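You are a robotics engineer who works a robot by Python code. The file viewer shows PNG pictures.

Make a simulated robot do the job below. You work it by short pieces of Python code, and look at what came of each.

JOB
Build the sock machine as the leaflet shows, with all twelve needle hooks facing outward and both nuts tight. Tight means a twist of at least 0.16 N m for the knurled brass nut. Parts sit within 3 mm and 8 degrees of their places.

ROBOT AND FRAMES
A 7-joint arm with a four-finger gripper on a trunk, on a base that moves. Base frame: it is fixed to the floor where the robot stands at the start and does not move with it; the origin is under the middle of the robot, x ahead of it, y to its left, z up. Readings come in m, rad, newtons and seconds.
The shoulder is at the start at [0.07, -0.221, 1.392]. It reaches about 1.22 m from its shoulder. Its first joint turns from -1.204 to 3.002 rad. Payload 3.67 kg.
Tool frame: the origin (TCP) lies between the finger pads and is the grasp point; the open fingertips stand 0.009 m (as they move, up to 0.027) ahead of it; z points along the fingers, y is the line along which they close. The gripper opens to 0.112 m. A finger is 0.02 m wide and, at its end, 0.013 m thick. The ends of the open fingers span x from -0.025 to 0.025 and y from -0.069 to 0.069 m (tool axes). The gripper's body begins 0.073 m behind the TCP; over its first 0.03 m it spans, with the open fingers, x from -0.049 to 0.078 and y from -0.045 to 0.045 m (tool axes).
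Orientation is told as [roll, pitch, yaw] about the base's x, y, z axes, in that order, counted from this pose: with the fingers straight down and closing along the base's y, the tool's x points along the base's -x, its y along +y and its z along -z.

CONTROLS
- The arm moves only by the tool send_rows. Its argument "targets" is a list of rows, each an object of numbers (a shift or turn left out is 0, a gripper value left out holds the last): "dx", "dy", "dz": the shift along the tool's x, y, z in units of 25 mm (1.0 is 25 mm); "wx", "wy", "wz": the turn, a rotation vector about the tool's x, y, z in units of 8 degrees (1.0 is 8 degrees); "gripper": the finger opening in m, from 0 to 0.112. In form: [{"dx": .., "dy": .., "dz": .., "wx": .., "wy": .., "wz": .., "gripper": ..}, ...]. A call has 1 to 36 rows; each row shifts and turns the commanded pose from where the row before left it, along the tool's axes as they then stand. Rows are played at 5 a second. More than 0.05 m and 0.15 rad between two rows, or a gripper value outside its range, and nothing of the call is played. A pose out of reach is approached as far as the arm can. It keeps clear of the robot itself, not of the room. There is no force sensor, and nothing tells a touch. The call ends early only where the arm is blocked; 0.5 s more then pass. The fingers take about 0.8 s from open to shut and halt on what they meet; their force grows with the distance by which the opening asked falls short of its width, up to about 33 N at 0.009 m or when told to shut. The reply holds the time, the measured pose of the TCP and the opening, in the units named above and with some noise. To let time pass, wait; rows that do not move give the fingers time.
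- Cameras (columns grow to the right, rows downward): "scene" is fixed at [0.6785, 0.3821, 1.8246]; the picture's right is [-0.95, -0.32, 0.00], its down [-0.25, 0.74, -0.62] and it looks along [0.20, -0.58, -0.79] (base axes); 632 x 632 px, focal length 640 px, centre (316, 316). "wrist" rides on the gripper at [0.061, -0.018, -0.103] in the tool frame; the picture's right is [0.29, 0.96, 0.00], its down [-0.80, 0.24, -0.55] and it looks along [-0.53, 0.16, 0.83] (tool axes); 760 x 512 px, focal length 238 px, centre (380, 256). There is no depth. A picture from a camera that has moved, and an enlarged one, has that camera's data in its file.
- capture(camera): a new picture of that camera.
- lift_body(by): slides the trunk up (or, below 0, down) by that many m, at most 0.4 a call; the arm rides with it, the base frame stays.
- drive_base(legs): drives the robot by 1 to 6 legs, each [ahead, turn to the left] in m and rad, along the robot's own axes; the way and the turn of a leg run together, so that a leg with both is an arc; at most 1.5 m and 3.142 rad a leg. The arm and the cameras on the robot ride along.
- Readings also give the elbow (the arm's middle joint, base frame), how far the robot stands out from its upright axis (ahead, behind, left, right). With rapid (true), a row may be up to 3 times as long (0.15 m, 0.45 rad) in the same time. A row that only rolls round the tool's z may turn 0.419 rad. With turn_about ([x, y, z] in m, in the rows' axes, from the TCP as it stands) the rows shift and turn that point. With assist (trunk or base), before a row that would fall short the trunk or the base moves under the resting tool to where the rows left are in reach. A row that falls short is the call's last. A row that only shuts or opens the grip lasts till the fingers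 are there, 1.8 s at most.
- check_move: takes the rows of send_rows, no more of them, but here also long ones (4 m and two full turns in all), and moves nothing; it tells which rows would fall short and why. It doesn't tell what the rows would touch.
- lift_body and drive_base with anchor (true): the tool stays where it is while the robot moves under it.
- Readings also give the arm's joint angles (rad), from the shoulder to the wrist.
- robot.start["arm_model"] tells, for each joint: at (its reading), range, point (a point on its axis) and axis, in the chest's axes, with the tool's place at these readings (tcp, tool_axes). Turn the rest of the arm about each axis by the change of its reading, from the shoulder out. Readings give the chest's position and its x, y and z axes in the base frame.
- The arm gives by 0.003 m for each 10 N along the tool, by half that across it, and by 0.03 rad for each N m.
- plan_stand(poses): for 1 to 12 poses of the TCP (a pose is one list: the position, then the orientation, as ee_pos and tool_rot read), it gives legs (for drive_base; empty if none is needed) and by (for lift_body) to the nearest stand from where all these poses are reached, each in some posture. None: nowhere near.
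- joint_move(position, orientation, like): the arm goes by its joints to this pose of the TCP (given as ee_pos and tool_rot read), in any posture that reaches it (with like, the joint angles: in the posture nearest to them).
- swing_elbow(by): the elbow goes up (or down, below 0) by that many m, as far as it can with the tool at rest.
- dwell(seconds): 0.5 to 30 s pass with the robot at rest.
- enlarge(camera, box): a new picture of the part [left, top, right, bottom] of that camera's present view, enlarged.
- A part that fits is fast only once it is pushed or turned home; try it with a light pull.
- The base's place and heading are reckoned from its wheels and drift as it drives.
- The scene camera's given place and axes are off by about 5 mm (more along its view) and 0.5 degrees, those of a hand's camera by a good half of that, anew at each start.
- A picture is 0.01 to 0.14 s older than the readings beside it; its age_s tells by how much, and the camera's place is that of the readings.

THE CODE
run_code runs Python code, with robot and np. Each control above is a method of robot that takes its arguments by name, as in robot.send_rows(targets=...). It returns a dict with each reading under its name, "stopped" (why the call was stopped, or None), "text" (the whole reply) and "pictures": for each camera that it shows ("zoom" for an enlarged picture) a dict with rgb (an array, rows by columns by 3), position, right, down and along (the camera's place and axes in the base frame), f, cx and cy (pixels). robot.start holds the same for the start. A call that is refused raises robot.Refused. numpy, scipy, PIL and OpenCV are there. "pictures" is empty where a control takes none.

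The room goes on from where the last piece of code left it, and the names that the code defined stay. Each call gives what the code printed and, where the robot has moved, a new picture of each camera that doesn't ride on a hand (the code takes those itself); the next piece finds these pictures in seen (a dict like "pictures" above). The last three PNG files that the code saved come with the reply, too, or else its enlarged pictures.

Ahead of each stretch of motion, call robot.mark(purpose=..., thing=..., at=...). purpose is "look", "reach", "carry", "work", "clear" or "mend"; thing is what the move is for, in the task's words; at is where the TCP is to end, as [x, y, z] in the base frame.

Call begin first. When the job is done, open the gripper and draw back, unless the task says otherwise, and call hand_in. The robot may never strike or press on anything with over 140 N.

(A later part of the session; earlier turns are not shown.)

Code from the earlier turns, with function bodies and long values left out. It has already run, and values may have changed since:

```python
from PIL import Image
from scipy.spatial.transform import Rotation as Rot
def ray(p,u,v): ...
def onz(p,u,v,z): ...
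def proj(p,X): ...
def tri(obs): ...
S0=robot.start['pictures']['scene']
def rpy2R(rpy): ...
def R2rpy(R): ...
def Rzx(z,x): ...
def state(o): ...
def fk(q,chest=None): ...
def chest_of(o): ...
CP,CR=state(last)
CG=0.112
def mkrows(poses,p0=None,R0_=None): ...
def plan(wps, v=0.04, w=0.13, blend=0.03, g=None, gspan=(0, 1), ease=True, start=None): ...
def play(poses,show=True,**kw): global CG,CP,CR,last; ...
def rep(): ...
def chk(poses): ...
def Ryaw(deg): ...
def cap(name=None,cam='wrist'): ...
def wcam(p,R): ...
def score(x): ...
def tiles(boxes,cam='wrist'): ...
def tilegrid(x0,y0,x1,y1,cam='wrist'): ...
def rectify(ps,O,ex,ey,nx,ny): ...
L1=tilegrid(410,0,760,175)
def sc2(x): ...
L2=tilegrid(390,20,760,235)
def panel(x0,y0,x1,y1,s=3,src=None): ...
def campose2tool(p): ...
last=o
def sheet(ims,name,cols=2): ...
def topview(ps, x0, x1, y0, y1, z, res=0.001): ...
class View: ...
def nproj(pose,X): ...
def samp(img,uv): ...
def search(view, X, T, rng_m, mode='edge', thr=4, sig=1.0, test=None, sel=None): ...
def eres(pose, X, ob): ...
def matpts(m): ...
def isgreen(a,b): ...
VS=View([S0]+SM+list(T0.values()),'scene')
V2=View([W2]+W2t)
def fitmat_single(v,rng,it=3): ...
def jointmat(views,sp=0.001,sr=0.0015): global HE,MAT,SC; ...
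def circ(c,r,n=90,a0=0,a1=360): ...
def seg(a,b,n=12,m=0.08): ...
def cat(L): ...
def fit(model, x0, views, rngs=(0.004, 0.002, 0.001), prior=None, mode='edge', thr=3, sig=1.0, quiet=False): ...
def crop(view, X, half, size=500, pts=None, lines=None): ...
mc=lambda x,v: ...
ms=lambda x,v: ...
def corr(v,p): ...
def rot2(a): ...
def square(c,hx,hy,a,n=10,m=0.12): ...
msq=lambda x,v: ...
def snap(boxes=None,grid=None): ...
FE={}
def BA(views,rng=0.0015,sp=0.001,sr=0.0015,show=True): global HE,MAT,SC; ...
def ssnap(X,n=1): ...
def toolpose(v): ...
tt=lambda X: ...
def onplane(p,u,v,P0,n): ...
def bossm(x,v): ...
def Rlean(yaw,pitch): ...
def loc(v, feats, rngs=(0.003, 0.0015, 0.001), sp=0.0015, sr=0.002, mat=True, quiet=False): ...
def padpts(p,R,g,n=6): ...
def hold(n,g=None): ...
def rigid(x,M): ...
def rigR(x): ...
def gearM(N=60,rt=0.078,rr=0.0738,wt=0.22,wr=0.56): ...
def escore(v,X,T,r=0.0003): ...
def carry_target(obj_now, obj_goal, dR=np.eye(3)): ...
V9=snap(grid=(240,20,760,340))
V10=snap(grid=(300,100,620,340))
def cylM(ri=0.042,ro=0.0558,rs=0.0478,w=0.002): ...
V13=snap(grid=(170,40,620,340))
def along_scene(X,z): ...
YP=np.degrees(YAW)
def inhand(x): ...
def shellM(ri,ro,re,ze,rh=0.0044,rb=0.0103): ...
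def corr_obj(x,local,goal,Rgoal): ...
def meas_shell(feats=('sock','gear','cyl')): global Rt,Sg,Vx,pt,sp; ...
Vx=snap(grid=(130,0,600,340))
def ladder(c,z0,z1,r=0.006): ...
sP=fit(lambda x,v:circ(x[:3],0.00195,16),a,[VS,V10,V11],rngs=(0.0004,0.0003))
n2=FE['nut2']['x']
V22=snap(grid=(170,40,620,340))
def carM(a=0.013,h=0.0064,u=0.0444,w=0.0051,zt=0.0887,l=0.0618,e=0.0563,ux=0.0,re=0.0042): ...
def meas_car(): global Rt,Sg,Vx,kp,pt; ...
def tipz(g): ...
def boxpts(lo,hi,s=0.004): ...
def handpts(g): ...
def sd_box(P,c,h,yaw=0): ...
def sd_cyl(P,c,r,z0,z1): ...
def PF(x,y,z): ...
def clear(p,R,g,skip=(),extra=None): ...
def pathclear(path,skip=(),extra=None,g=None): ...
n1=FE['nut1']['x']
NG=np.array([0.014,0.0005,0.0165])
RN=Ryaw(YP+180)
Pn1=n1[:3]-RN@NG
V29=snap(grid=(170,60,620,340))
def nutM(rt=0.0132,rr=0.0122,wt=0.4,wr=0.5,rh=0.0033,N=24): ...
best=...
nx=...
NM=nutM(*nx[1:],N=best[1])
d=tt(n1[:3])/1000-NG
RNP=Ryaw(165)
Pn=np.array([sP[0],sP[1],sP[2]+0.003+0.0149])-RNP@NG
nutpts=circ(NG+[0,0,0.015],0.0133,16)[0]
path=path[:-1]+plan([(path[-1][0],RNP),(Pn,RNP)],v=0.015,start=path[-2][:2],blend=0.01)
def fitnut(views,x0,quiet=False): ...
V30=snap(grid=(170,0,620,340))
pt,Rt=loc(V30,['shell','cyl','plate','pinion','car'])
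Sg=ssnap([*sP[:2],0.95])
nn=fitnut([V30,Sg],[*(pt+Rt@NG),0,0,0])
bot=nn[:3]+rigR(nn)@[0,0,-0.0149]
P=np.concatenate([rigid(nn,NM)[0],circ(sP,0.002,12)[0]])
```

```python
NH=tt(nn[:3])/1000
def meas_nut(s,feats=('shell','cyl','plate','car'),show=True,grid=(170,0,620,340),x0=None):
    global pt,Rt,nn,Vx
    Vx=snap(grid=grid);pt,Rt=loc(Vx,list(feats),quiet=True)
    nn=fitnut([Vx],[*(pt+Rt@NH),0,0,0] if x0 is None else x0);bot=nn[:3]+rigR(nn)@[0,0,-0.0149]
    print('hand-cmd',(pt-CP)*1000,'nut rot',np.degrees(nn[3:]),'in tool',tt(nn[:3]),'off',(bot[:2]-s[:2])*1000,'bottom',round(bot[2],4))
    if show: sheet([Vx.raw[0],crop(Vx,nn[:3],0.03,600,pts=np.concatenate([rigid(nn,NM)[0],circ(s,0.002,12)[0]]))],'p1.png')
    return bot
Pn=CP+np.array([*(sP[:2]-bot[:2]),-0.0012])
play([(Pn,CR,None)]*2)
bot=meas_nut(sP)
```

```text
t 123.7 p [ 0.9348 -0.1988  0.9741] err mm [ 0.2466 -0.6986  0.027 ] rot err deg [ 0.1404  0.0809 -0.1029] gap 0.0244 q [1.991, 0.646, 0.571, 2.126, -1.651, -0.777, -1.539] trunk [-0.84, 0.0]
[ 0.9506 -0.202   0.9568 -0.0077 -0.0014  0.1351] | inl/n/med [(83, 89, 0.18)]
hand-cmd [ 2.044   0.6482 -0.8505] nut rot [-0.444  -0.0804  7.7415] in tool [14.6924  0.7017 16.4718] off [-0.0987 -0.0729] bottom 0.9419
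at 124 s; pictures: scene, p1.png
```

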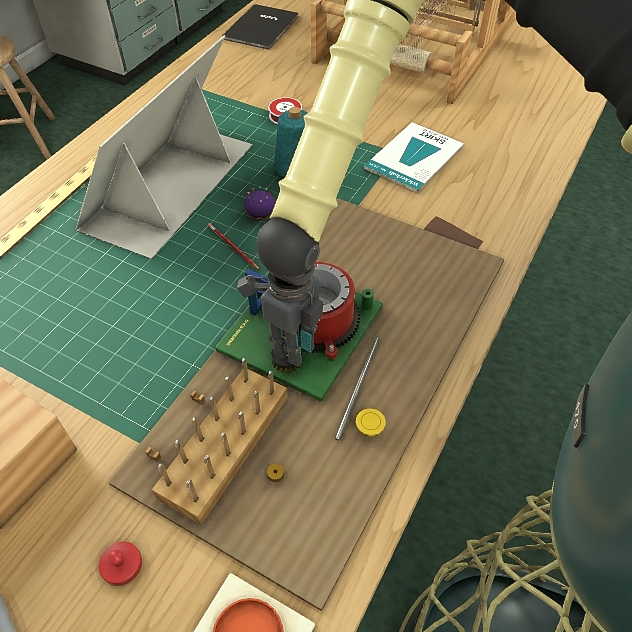

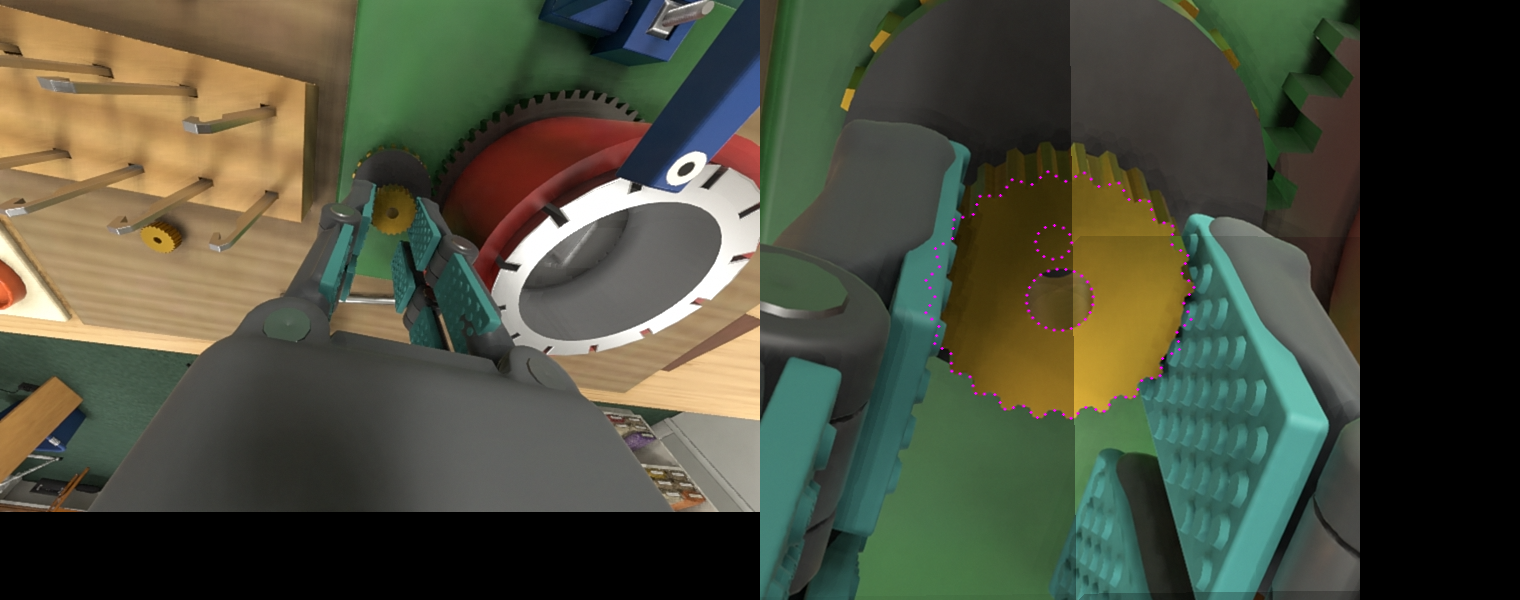

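```python
def zerr(): return state(last)[0][2]-CP[2]
for i in range(5):
    play([(CP+[0,0,-0.002],CR,None),(CP+[0,0,-0.004],CR,None)])
    if zerr()>0.002: break
bot=meas_nut(sP)
```

```text
t 124.3 p [ 0.9352 -0.1968  0.9714] err mm [0.6466 1.3014 1.327 ] rot err deg [0.1403 0.081  0.0117] gap 0.0244 q [1.986, 0.642, 0.569, 2.122, -1.658, -0.773, -1.536] trunk [-0.84, 0.0]
t 125.1 p [ 0.9358 -0.1971  0.9659] err mm [ 1.2466  1.0014 -0.173 ] rot err deg [0.1403 0.081  0.0117] gap 0.0244 q [1.979, 0.639, 0.567, 2.119, -1.663, -0.768, -1.531] trunk [-0.84, 0.0]
t 125.8 p [ 0.9358 -0.1975  0.9622] err mm [1.2466 0.6014 0.127 ] rot err deg [ 0.1553  0.1362 -0.1029] gap 0.0244 q [1.974, 0.635, 0.565, 2.115, -1.669, -0.764, -1.527] trunk [-0.84, 0.0]
t 126.4 p [ 0.934  -0.1979  0.9597] err mm [-0.5534  0.2014  1.627 ] rot err deg [ 0.2511  0.0511 -0.103 ] gap 0.0244 q [1.97, 0.634, 0.564, 2.114, -1.674, -0.761, -1.524] trunk [-0.84, 0.0]
t 127.0 p [ 0.9339 -0.1978  0.9596] err mm [-0.6534  0.3014  5.527 ] rot err deg [ 0.021  -0.3618 -0.217 ] gap 0.0244 q [1.97, 0.632, 0.562, 2.114, -1.681, -0.759, -1.515] trunk [-0.84, 0.0]
[ 0.9506 -0.2021  0.9433 -0.004  -0.0045  0.1353] | inl/n/med [(88, 95, 0.2)]
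hand-cmd [1.8631 0.5939 5.3857] nut rot [-0.2291 -0.2567  7.7502] in tool [14.8095  0.6947 16.2768] off [-0.0413 -0.1253] bottom 0.9284
at 127 s; pictures: scene, p1.png
```

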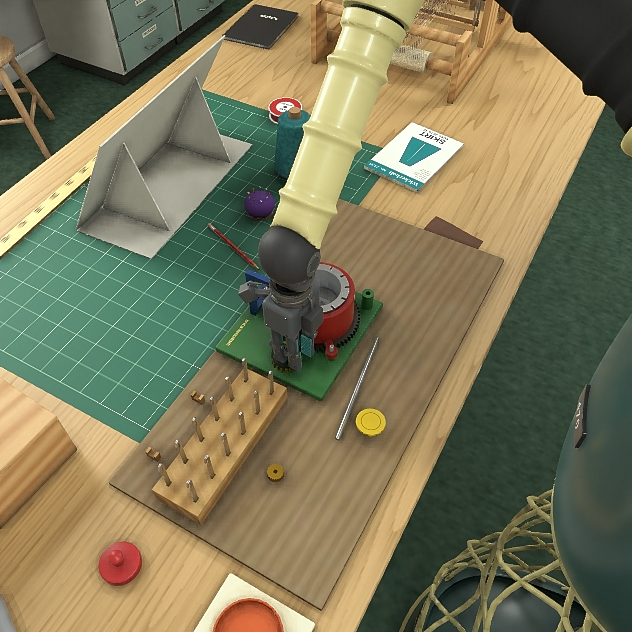

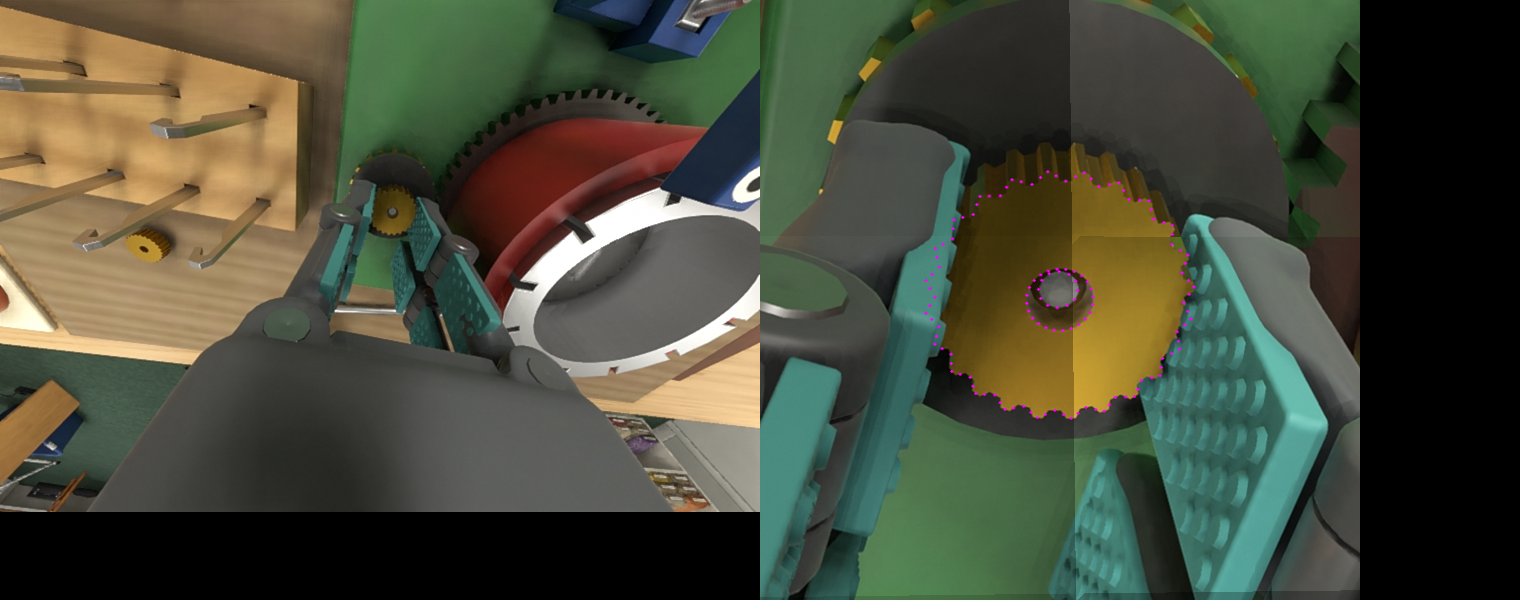

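```python
FOFF=np.array([-0.001,0.00045,0]);_hp={}
def yawof(R): return np.degrees(np.arctan2(-R[1,0],-R[0,0]))
def turnpath(A,h,y0,y1,z0,z1,step=8.3,g=None):
    # rows that turn the hand about the vertical axis through A (xy); h = that axis in the true tool frame
    n=int(np.ceil(abs(y1-y0)/step+1));wt=np.ones(n);wt[0]=0.55;wt[-1]=0.45;u=np.cumsum(wt)/wt.sum();out=[]
    for k in u:
        R=Ryaw(y0+(y1-y0)*k);p=np.array([A[0],A[1],0])-R@np.array([h[0],h[1],0]);p[2]=z0+(z1-z0)*k
        out.append((p,R,g))
    return out
hN=(tt(nn[:3])/1000-FOFF);AP=(CP+CR@hN)[:2];print(hN,AP-sP[:2])
zc=state(last)[0][2]
robot.mark(purpose='work',thing='knurled brass nut',at=[sP[0]+0.016,sP[1]-0.003,zc])
path=turnpath(AP,hN,165,-10,zc-0.003,zc-0.003);chk(path);pathclear(path,skip=('pinion',),g=0.025)
play(path)
bot=meas_nut(sP,feats=('shell','cyl','plate','car','gear'))
```

```text
[0.0158 0.0002 0.0163] [-0.001  -0.0004]
23 every row is in reach
min clearance mm 4.8 shell row 1 of 23
t 132.0 p [ 0.9664 -0.2046  0.9609] err mm [1.1122 0.8159 4.3   ] rot err deg [0.0389 0.2259 0.4316] gap 0.0244 q [1.887, 0.714, 0.698, 2.044, -1.649, -0.878, 1.417] trunk [-0.84, 0.0]
[ 0.9507 -0.2019  0.9429 -0.0029 -0.0021  0.2273] | inl/n/med [(98, 100, 0.09)]
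hand-cmd [-0.0478  0.3442  2.5248] nut rot [-0.1645 -0.1196 13.0223] in tool [14.7689  0.7374 16.2872] off [0.0408 0.1036] bottom 0.928
at 132 s; pictures: scene, p1.png
```

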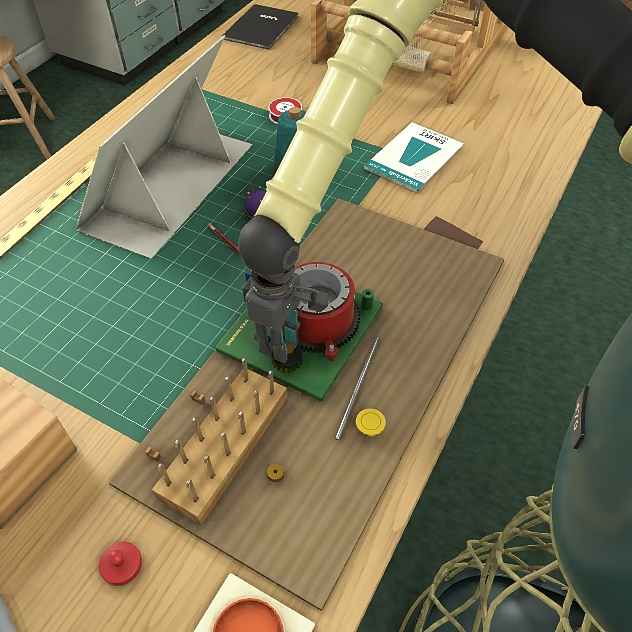

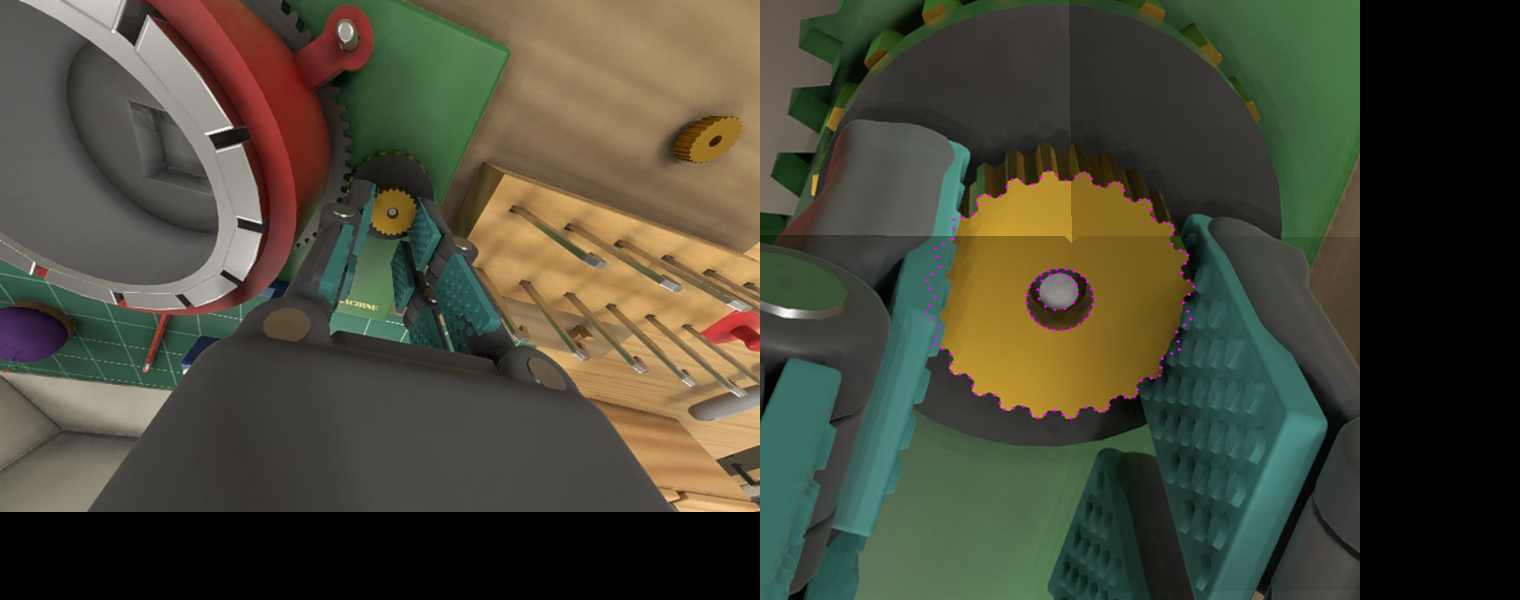

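```python
def nutphase():
    return np.degrees(nn[5])%15
def yawerr():
    p,R=state(last);return np.degrees(Rot.from_matrix(R@CR.T).as_rotvec()[2])
def stroke(A,h,yhi,ylo,z,gopen=0.0325,gclose=0.021,push=0.001,step=11):
    y0=yawof(CR);y0=y0-360*round((y0-ylo)/360)
    rows=[]
    if abs(CP[2]-z)>0.0003: rows.append((np.array([CP[0],CP[1],z]),CR,None))
    p=rows[-1][0] if rows else CP
    rows.append((p,CR,gopen))
    rows+=turnpath(A,h,y0,yhi,z,z,step=17)
    rows+=[(rows[-1][0],rows[-1][1],None),(rows[-1][0],rows[-1][1],gclose)]
    rows+=turnpath(A,h,yhi,ylo,z,z-push,step=step)
    assert len(rows)<=36,len(rows)
    play(rows,rapid=True)
ZP=0.9578
hist=[(yawof(CR),nutphase(),nn[2],yawerr())]
def after(s,feats):
    meas_nut(s,feats=feats,grid=(200,60,540,300))
    hist.append((yawof(CR),nutphase(),nn[2],yawerr()));print('HIST',np.round(hist[-1],4),'dphase',round((hist[-1][1]-hist[-2][1]+7.5)%15-7.5,2))
for i in range(2):
    stroke(AP,hN,160,-5,ZP);after(sP,('shell','cyl','plate','gear'))
```

```text
t 138.8 p [ 0.9654 -0.2028  0.9578] err mm [-0.089   1.2512  1.    ] rot err deg [0.2483 0.2084 0.0148] gap 0.0261 q [1.873, 0.714, 0.702, 2.039, -1.658, -0.874, 1.337] trunk [-0.84, 0.0]
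[ 0.9496 -0.2011  0.941  -0.029  -0.0108  0.1879] | inl/n/med [(25, 31, 0.62)]
hand-cmd [-0.2322  0.2241  0.1862] nut rot [-1.6614 -0.6197 10.7669] in tool [15.8009  1.4323 16.0045] off [-0.9934  0.4513] bottom 0.9261
HIST [-5.     10.7669  0.941   0.0148] dphase -2.26
t 145.8 p [ 0.9656 -0.2027  0.9574] err mm [0.111  1.3512 0.6   ] rot err deg [ 0.1392  0.2754 -0.0423] gap 0.0267 q [1.88, 0.709, 0.698, 2.039, -1.651, -0.874, 1.337] trunk [-0.84, 0.0]
[ 0.9499 -0.2038  0.9439  0.2437  0.0375  0.0611] | inl/n/med [(37, 52, 0.68)]
hand-cmd [-0.0245  0.1817 -0.2658] nut rot [13.9632  2.1472  3.5   ] in tool [15.4558 -1.2328 12.695 ] off [-1.3955  1.8235] bottom 0.9295
HIST [-5.      3.5     0.9439 -0.0423] dphase -7.27
at 146 s; pictures: scene, p1.png
```

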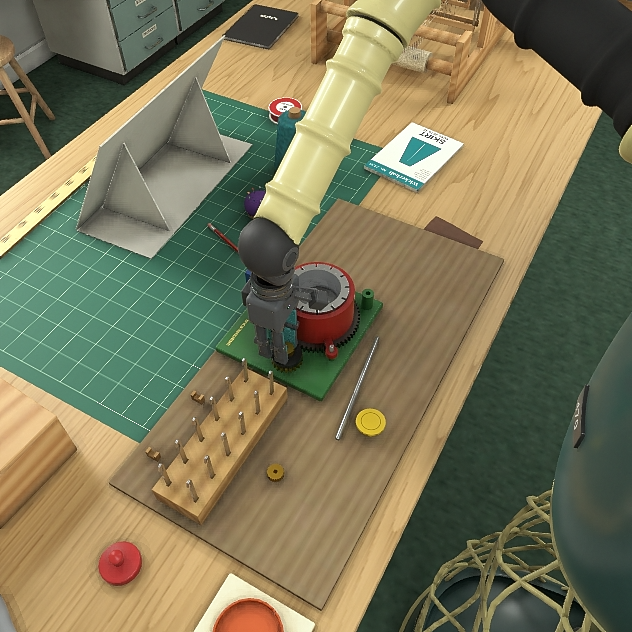

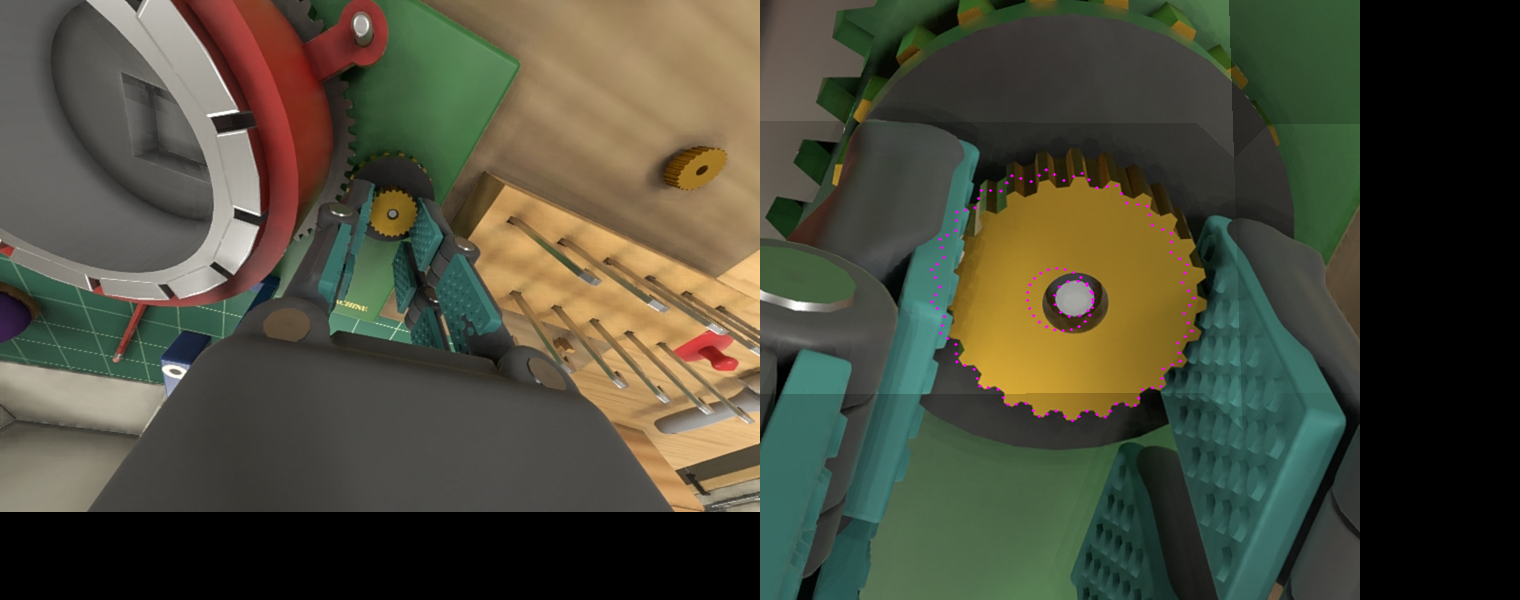

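```python
def nut_on(s,v,z0):
    best=max((escore(v,*rigid([s[0],s[1],z,0,0,ph],NM),0.0003),z,ph) for ph in np.linspace(0,2*np.pi/24,10,endpoint=False) for z in z0+np.arange(-0.002,0.0011,0.0005))
    x=fit(lambda x,v:rigid([*x[:3],0,0,x[3]],NM),[s[0],s[1],best[1],best[2]],[v],rngs=(0.0006,0.0004,0.0003),prior=[.0003,.0003,.003,.1],quiet=True)
    # height against the stud's flat top seen in the same picture
    st=fit(lambda y,v:circ([y[0],y[1],s[2]],0.00195,16),s[:2],[v],rngs=(0.0005,0.0003),quiet=True)
    c=v.pose()[0];dv=(x[:2]-c[:2]);k=np.linalg.norm(dv)/(c[2]-x[2]);dz=-((x[:2]-st)@dv/np.linalg.norm(dv))/k
    return np.array([*x[:3],0,0,x[3]]),x[2]-dz
def after(s,feats,show=True):
    global nn,pt,Rt,Vx
    Vx=snap(grid=(200,60,540,300));pt,Rt=loc(Vx,list(feats),quiet=True)
    nn,z2=nut_on(s,Vx,hist[-1][2])
    hist.append((yawof(Rt),nutphase(),nn[2],yawerr()));print('HIST',np.round(hist[-1],4),'z by stud',round(z2,5),'dphase',round((hist[-1][1]-hist[-2][1]+7.5)%15-7.5,2),'in tool',tt(nn[:3]))
    if show: sheet([Vx.raw[0],crop(Vx,nn[:3],0.03,600,pts=np.concatenate([rigid(nn,NM)[0],circ(s,0.002,12)[0]]))],'p1.png')
nn,z2=nut_on(sP,Vx,0.9425);print(nn,z2,nutphase(),tt(nn[:3]))
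hist=[(yawof(Rt),nutphase(),nn[2],yawerr())]
```

```text
[ 0.9507 -0.2019  0.942   0.      0.      0.1942] 0.9421364868642027 11.123976214242617 [14.7563  0.7129 14.6498]
at 146 s; pictures: none, as the robot has not moved
```

```python
for i in range(4):
    stroke(AP,hN,160,-5,ZP);after(sP,('shell','cyl','plate','gear'))
    if yawerr()>0.6 or hist[-2][2]-hist[-1][2]<0.0002: break
```

```text
t 152.8 p [ 0.9666 -0.2034  0.9566] err mm [ 1.111   0.6512 -0.2   ] rot err deg [0.201  0.3276 0.072 ] gap 0.0248 q [1.876, 0.716, 0.707, 2.04, -1.649, -0.883, 1.335] trunk [-0.84, 0.0]
HIST [-4.8876  2.233   0.9415  0.072 ] z by stud 0.94172 dphase 6.11 in tool [15.0967  0.701  14.584 ]
t 159.7 p [ 0.9665 -0.2034  0.9569] err mm [1.011  0.6512 0.1   ] rot err deg [ 0.0206  0.2283 -0.3285] gap 0.027 q [1.869, 0.714, 0.705, 2.037, -1.66, -0.88, 1.346] trunk [-0.84, 0.0]
HIST [-4.9994  1.7473  0.9411 -0.3285] z by stud 0.94125 dphase -0.49 in tool [15.1105  0.7015 15.2976]
t 166.6 p [ 0.967  -0.2034  0.9563] err mm [ 1.511   0.6512 -0.5   ] rot err deg [ 0.0671  0.1091 -0.0421] gap 0.027 q [1.861, 0.717, 0.716, 2.035, -1.667, -0.885, 1.342] trunk [-0.84, 0.0]
HIST [-4.8587  3.2256  0.9406 -0.0421] z by stud 0.9408 dphase 1.48 in tool [15.6603  0.714  15.1759]
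t 173.4 p [ 0.9661 -0.2037  0.955 ] err mm [ 0.611   0.3512 -1.8   ] rot err deg [-0.0948  0.238   0.302 ] gap 0.0249 q [1.861, 0.717, 0.717, 2.037, -1.667, -0.89, 1.339] trunk [-0.84, 0.0]
HIST [-4.6322  3.3928  0.9402  0.302 ] z by stud 0.94033 dphase 0.17 in tool [14.988   0.6668 14.7441]
at 173 s; pictures: scene, p1.png
```

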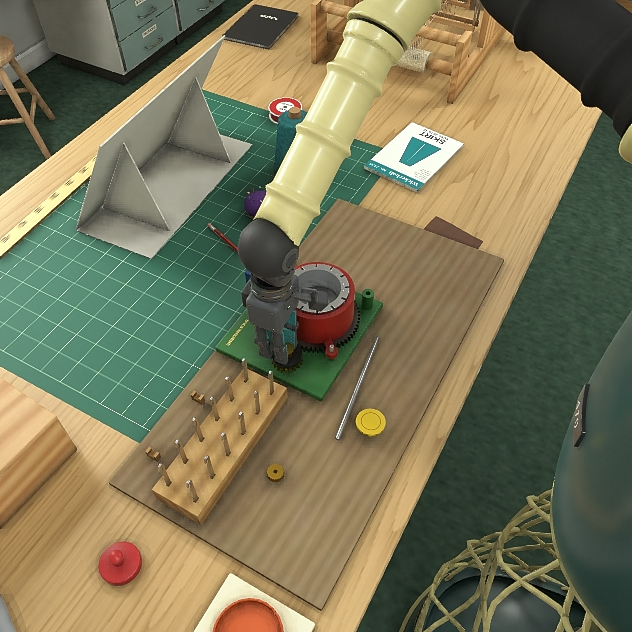

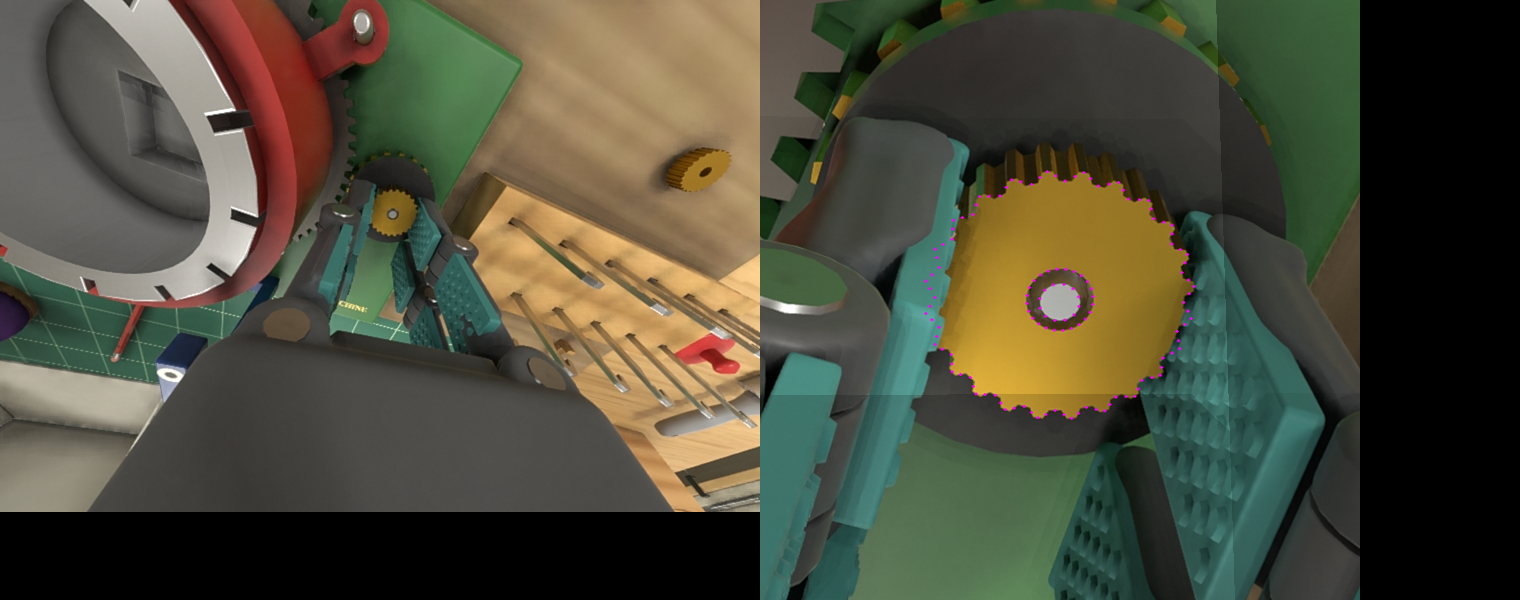

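```python
def regrip(A,h,yhi,z,gopen=0.0325,gclose=0.015):
    y0=yawof(CR);y0=y0-360*round((y0-yhi+90)/360);rows=[]
    if abs(CP[2]-z)>0.0003: rows.append((np.array([CP[0],CP[1],z]),CR,None))
    p=rows[-1][0] if rows else CP
    rows.append((p,CR,gopen));rows+=turnpath(A,h,y0,yhi,z,z,step=17)
    rows+=[(rows[-1][0],rows[-1][1],None),(rows[-1][0],rows[-1][1],gclose)]
    play(rows,rapid=True)
def twist(A,h,deg,step=7):
    y0=yawof(CR);play(turnpath(A,h,y0,y0-deg,CP[2],CP[2],step=step))
regrip(AP,hN,85,0.957);after(sP,('shell','cyl','plate'),show=False)
for i in range(4):
    twist(AP,hN,20);after(sP,('shell','cyl','plate'))
    slip=((hist[-1][1]-hist[-2][1])-(hist[-1][0]-hist[-2][0])+7.5)%15-7.5;print('slip mod 15',round(slip,2))
    if yawerr()>0.9 or abs(slip)>1.5: break
```

```text
t 176.3 p [ 0.9509 -0.1848  0.9558] err mm [-0.4826  1.9015 -1.2   ] rot err deg [-0.1713  0.0148  0.1415] gap 0.0249 q [1.902, 0.654, 0.658, 2.072, -1.672, -0.833, -0.155] trunk [-0.84, 0.0]
HIST [85.346   2.9102  0.9402  0.1415] z by stud 0.94037 dphase -0.48 in tool [15.5206  0.7007 13.9782]
t 178.2 p [ 0.9566 -0.1859  0.9544] err mm [-0.0641  2.3047 -2.6   ] rot err deg [0.     0.     0.3172] gap 0.0249 q [1.897, 0.66, 0.668, 2.061, -1.663, -0.841, 0.175] trunk [-0.84, 0.0]
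HIST [65.6561 13.2292  0.9402  0.3172] z by stud 0.94031 dphase -4.68 in tool [15.5075  0.6953 13.9729]
slip mod 15 0.01
t 179.3 p [ 0.9606 -0.1902  0.9556] err mm [-0.513   1.2236 -1.4   ] rot err deg [0.0401 0.1217 0.4355] gap 0.0249 q [1.878, 0.675, 0.689, 2.047, -1.667, -0.857, 0.504] trunk [-0.84, 0.0]
HIST [45.6598  8.24    0.9404  0.4355] z by stud 0.94027 dphase -4.99 in tool [15.5118  0.6961 14.0012]
slip mod 15 0.01
t 180.3 p [ 0.9655 -0.1942  0.9557] err mm [ 1.3073  1.7699 -1.3   ] rot err deg [-0.0518 -0.0245  0.5539] gap 0.0249 q [1.871, 0.689, 0.698, 2.04, -1.665, -0.866, 0.836] trunk [-0.84, 0.0]
HIST [25.7564  3.3567  0.9403  0.5539] z by stud 0.94019 dphase -4.88 in tool [15.4861  0.7095 14.1287]
slip mod 15 0.02
t 181.4 p [ 0.9655 -0.2002  0.9543] err mm [-0.0317  1.0954 -2.7   ] rot err deg [ 0.1344 -0.2181  0.1568] gap 0.0249 q [1.871, 0.707, 0.709, 2.042, -1.667, -0.881, 1.176] trunk [-0.84, 0.0]
HIST [ 5.3144 12.9682  0.9402  0.1568] z by stud 0.94011 dphase -5.39 in tool [15.4972  0.6938 14.1294]
slip mod 15 0.05
at 181 s; pictures: scene, p1.png
```

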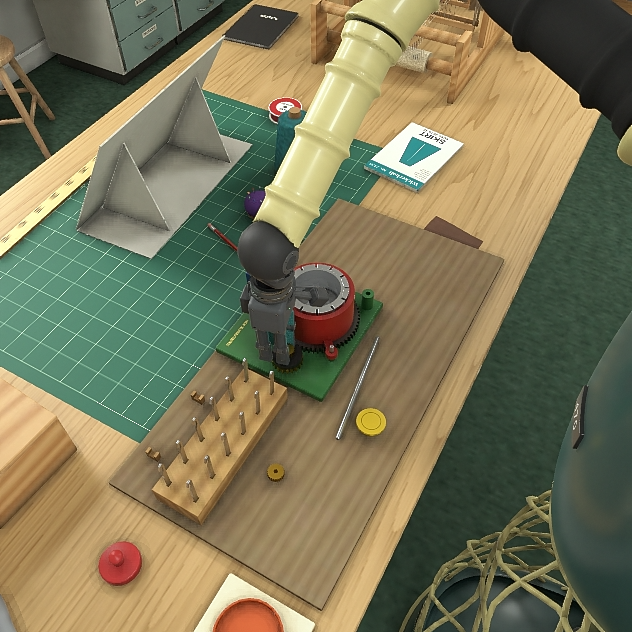

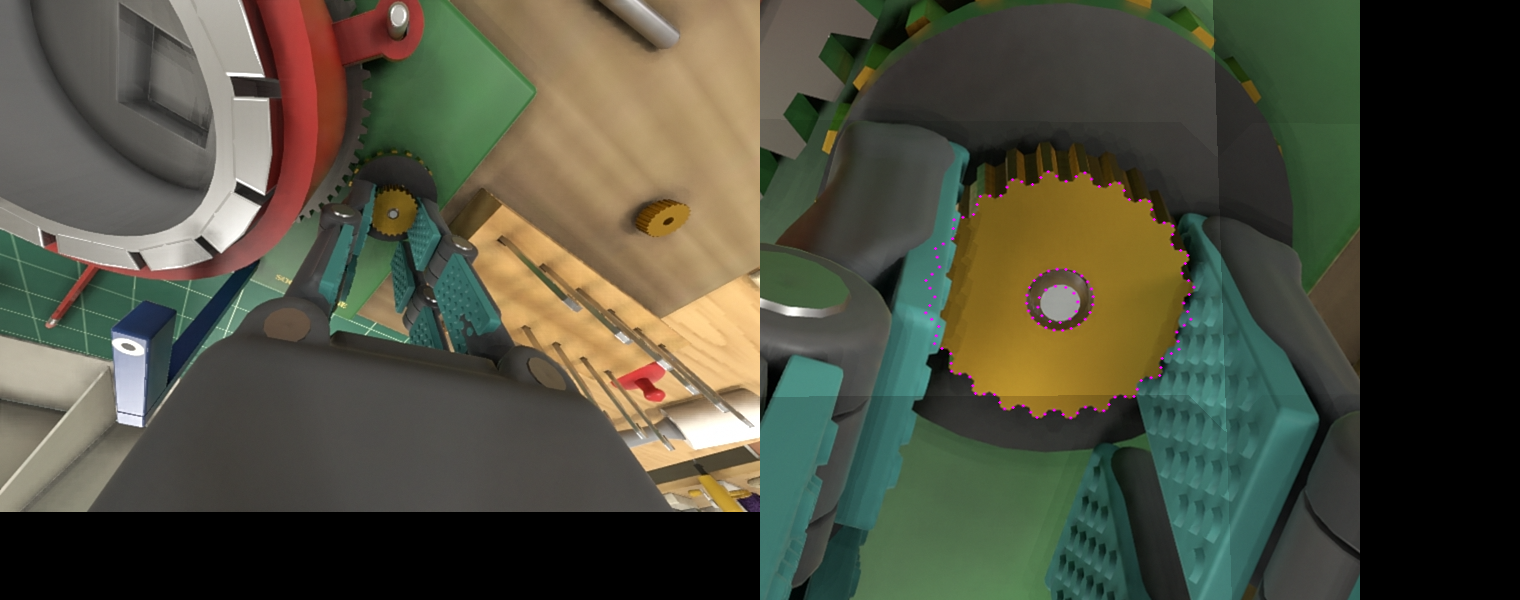

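```python
def slipcheck():
    s=((hist[-1][1]-hist[-2][1])-(hist[-1][0]-hist[-2][0])+7.5)%15-7.5;print('slip mod 15',round(s,2));return s
regrip(AP,hN,160,0.9565);after(sP,('shell','cyl','plate'),show=False)
for i in range(4):
    twist(AP,hN,41,step=8.3);after(sP,('shell','cyl','plate'))
    if yawerr()>0.9 or abs(slipcheck())>1.0: break
```

```text
t 184.8 p [ 0.9335 -0.1949  0.9547] err mm [-1.4885  1.8924 -1.8   ] rot err deg [-0.0931 -0.088  -0.1448] gap 0.0269 q [1.958, 0.632, 0.574, 2.11, -1.684, -0.77, -1.424] trunk [-0.84, 0.0]
HIST [159.7273  12.7366   0.94    -0.1448] z by stud 0.94009 dphase -0.23 in tool [15.0505  0.7233 14.2204]
t 186.5 p [ 0.943  -0.1874  0.9542] err mm [ 0.6897  1.0836 -2.3   ] rot err deg [-0.1057  0.0723  0.1179] gap 0.0269 q [1.923, 0.641, 0.625, 2.091, -1.681, -0.808, -0.723] trunk [-0.84, 0.0]
HIST [119.3317   2.5153   0.9398   0.1179] z by stud 0.94001 dphase 4.78 in tool [15.041   0.7506 14.4359]
slip mod 15 0.17
t 188.1 p [ 0.9537 -0.1855  0.9549] err mm [ 0.4127  1.5164 -1.6   ] rot err deg [-0.1562  0.0918 -0.0205] gap 0.0269 q [1.895, 0.656, 0.667, 2.065, -1.67, -0.84, -0.035] trunk [-0.84, 0.0]
HIST [78.2814  6.8052  0.9396 -0.0205] z by stud 0.93992 dphase 4.29 in tool [15.1095  0.741  14.5685]
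slip mod 15 0.34
t 189.7 p [ 0.9629 -0.1914  0.954 ] err mm [ 0.3657  1.7106 -2.5   ] rot err deg [-0.1034  0.1373 -0.0442] gap 0.0269 q [1.869, 0.684, 0.7, 2.042, -1.667, -0.869, 0.644] trunk [-0.84, 0.0]
HIST [37.1414 10.8607  0.9399 -0.0442] z by stud 0.93981 dphase 4.06 in tool [15.1837  0.715  14.5838]
slip mod 15 0.2
t 191.3 p [ 0.9665 -0.2021  0.9552] err mm [ 0.9851  1.6765 -1.3   ] rot err deg [-0.0492  0.1183 -0.0106] gap 0.0269 q [1.871, 0.712, 0.71, 2.04, -1.662, -0.885, 1.328] trunk [-0.84, 0.0]
HIST [-3.8701  0.1142  0.9397 -0.0106] z by stud 0.93969 dphase 4.25 in tool [15.2073  0.6892 14.649 ]
slip mod 15 0.27
at 191 s; pictures: scene, p1.png
```

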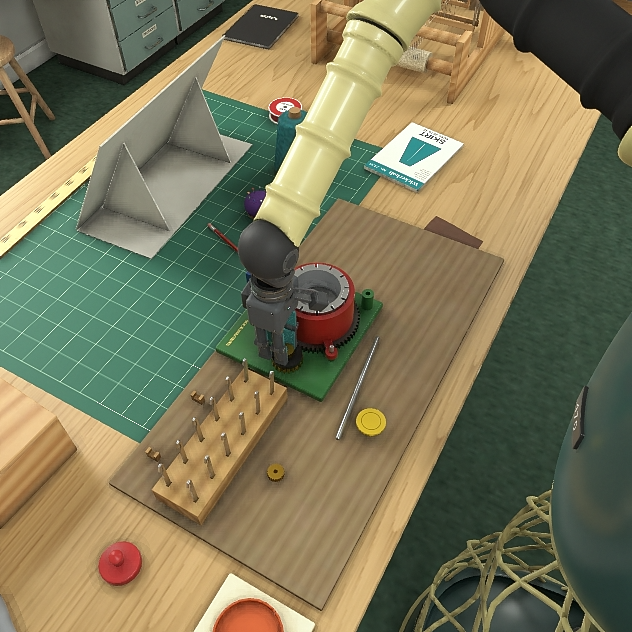

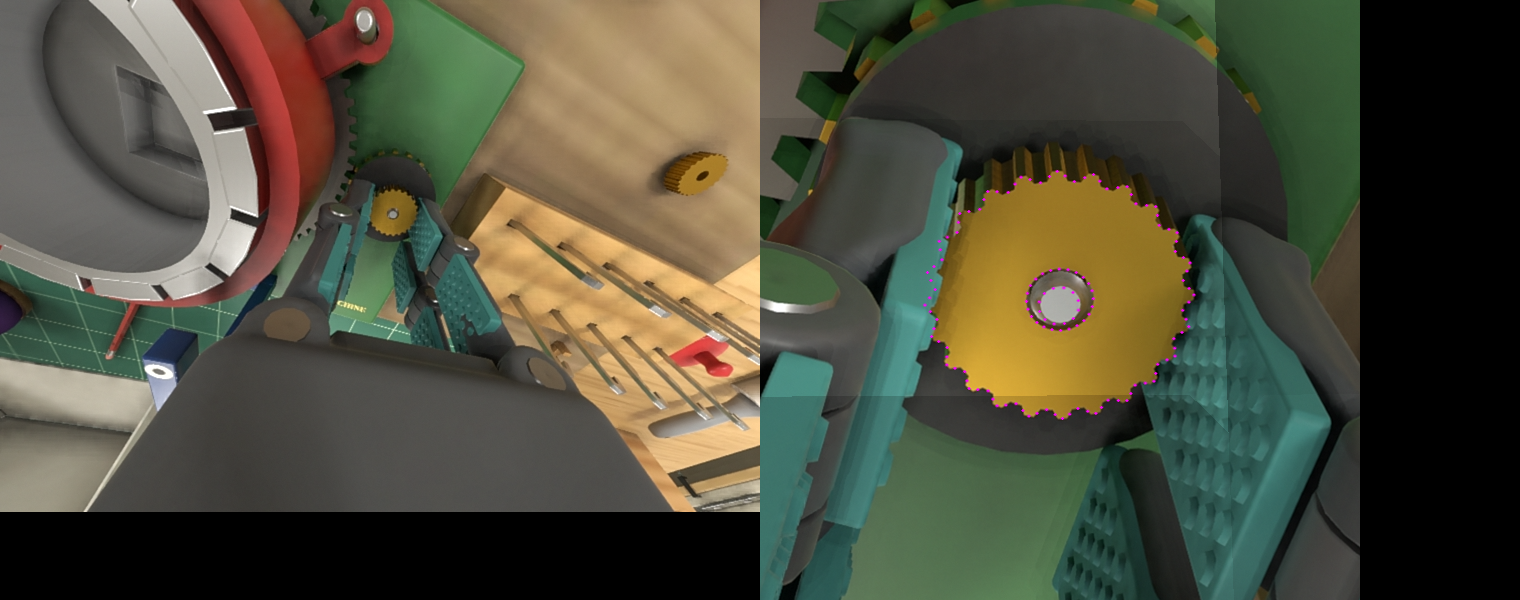

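```python
def botM(v,x,h):
    X,T=rigid([x[0],x[1],x[2]-h,0,0,x[5]],(NM[0][:96],NM[1][:96]));c=v.pose()[0]
    d=c[:2]-x[:2];d/=np.linalg.norm(d);r=X[:,:2]-x[:2];k=(r@d)/np.linalg.norm(r,axis=1)>0.6
    return X[k],T[k]
x2=np.array([*n2[:3],0,0,nx[0]])
for v in (V29,VS,V13,V22):
    print([round(escore(v,*botM(v,x2,h),0.00015)) for h in np.arange(0.011,0.0165,0.0005)])
print(np.arange(0.011,0.0165,0.0005))
Sn=View(tilegrid(0,230,220,440,'scene')+tilegrid(200,380,400,485,'scene'),'scene')
loc(Sn,['nut2'],sp=0.003,sr=0.003,quiet=True);print(Sn.d*1000,(proj(Sn.pics()[0],PF(0,0,0.92))-proj(corr(VS,Sn.raw[0]),PF(0,0,0.92))))
print(Sn.raw[0]['position'],Sn.raw[0]['along'],S0['position'],S0['along'])
```

```text
[6, 6, 7, 8, 8, 0, 0, 0, 4, 4, 0, 0]
[54, 11, 5, 4, 4, 4, 0, 5, 5, 4, 4, 0]
[30, 6, 6, 6, 5, 6, 5, 4, 0, 0, 0, 0]
[6, 0, 0, 0, 0, 0, 0, 4, 0, 0, 0, 0]
[0.011  0.0115 0.012  0.0125 0.013  0.0135 0.014  0.0145 0.015  0.0155 0.016  0.0165]
[ 0.9168  1.1331 -0.6248 -0.9516  0.2956 -0.6494] [ 0.7643 -0.2046]
[0.6785 0.3821 1.8246] [ 0.1996 -0.5835 -0.7872] [0.6785 0.3821 1.8246] [ 0.1996 -0.5835 -0.7872]
at 191 s; pictures: 1222_zoom.png, 1223_zoom.png, 1224_zoom.png
```

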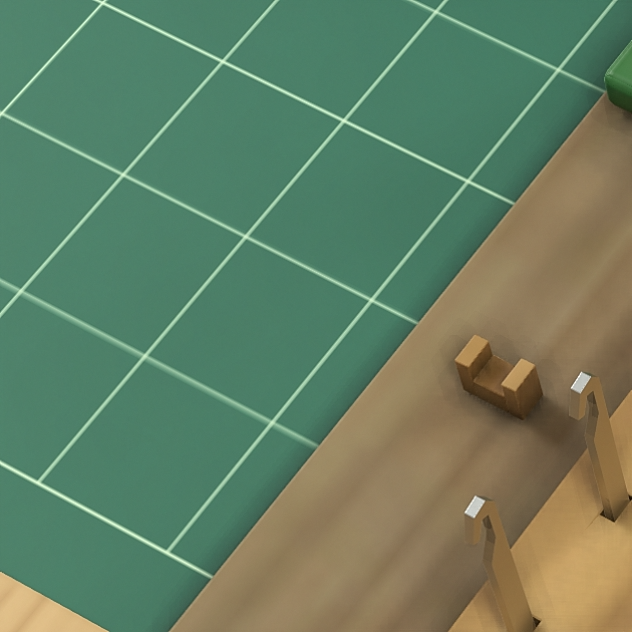

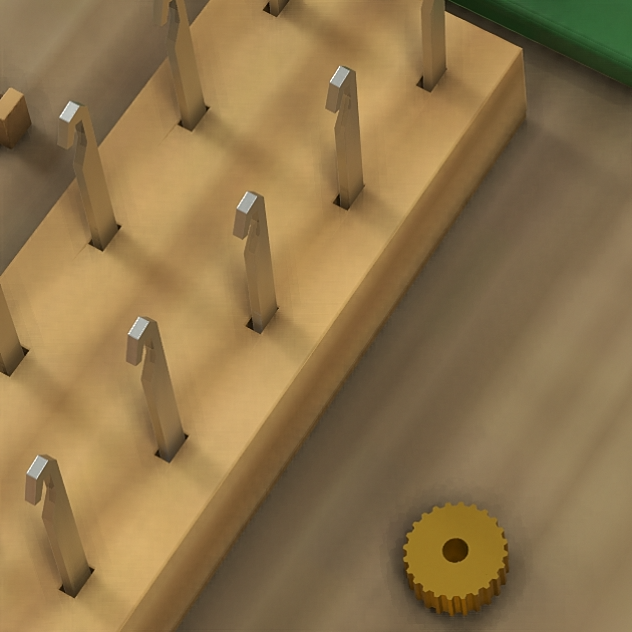

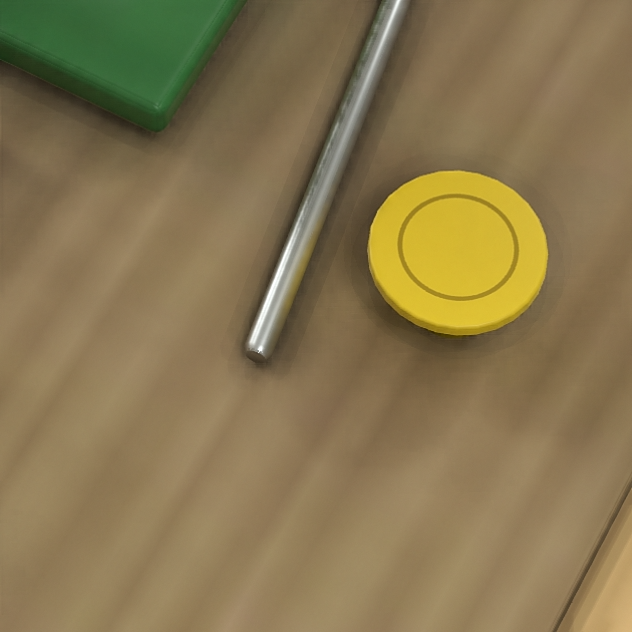

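```python
hs_=np.arange(0.008,0.0126,0.00025)
for v in (V29,VS,V13,V22):
    sc_=[round(escore(v,*botM(v,x2,h),0.00012)) for h in hs_];print(hs_[int(np.argmax(sc_))],sc_)
sheet([crop(v,n2[:3]-[0,0,0.005],0.02,500,pts=np.concatenate([botM(v,x2,0.011)[0],rigid(x2,NM)[0]])) for v in (V29,VS,V13)],'p1.png',3)
```

```text
0.010250000000000002 [0, 0, 0, 0, 4, 20, 43, 124, 127, 131, 38, 10, 6, 6, 6, 6, 7, 7, 8]
0.010000000000000002 [35, 41, 53, 91, 113, 119, 132, 133, 135, 120, 109, 89, 54, 27, 11, 10, 5, 5, 4]
0.009750000000000002 [0, 5, 12, 26, 42, 60, 156, 216, 214, 201, 99, 46, 30, 11, 6, 6, 6, 6, 6]
0.009500000000000001 [0, 11, 18, 20, 31, 69, 87, 86, 80, 75, 15, 13, 6, 4, 0, 0, 0, 0, 0]
at 191 s; pictures: p1.png
```

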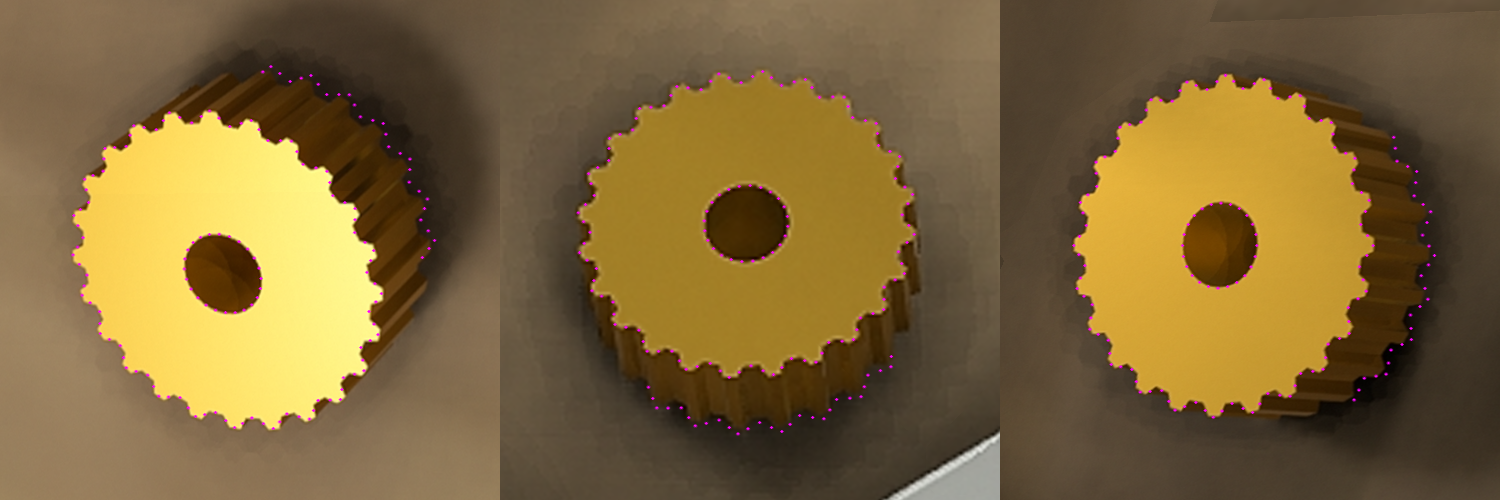

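```python
Vx.add(tiles([[640,130,760,215]]))
ims=[crop(Vx,n2[:3]-[0,0,0.007],0.022,500),crop(V9,n2[:3]-[0,0,0.007],0.022,500),crop(V9,n1[:3]-[0,0,0.007],0.022,500),crop(V10,n1[:3]-[0,0,0.007],0.022,500),crop(V2,n1[:3]-[0,0,0.007],0.022,500),crop(V22,n1[:3]-[0,0,0.007],0.022,500)]
for v,n in ((Vx,n2),(V9,n2),(V9,n1),(V10,n1)):
    d=v.pose()[0]-n[:3];print(np.degrees(np.arctan2(d[2],np.linalg.norm(d[:2]))))
sheet(ims,'p1.png',3)
Image.fromarray(np.hstack([panel(1230,610,1420,700,6,L1+L2),panel(1060,425,1160,515,6,L2)])).save('p2.png')
```

```text
36.277529047771765
26.96003985417547
33.78058546757804
30.882424015219524
at 191 s; pictures: p1.png, p2.png
```

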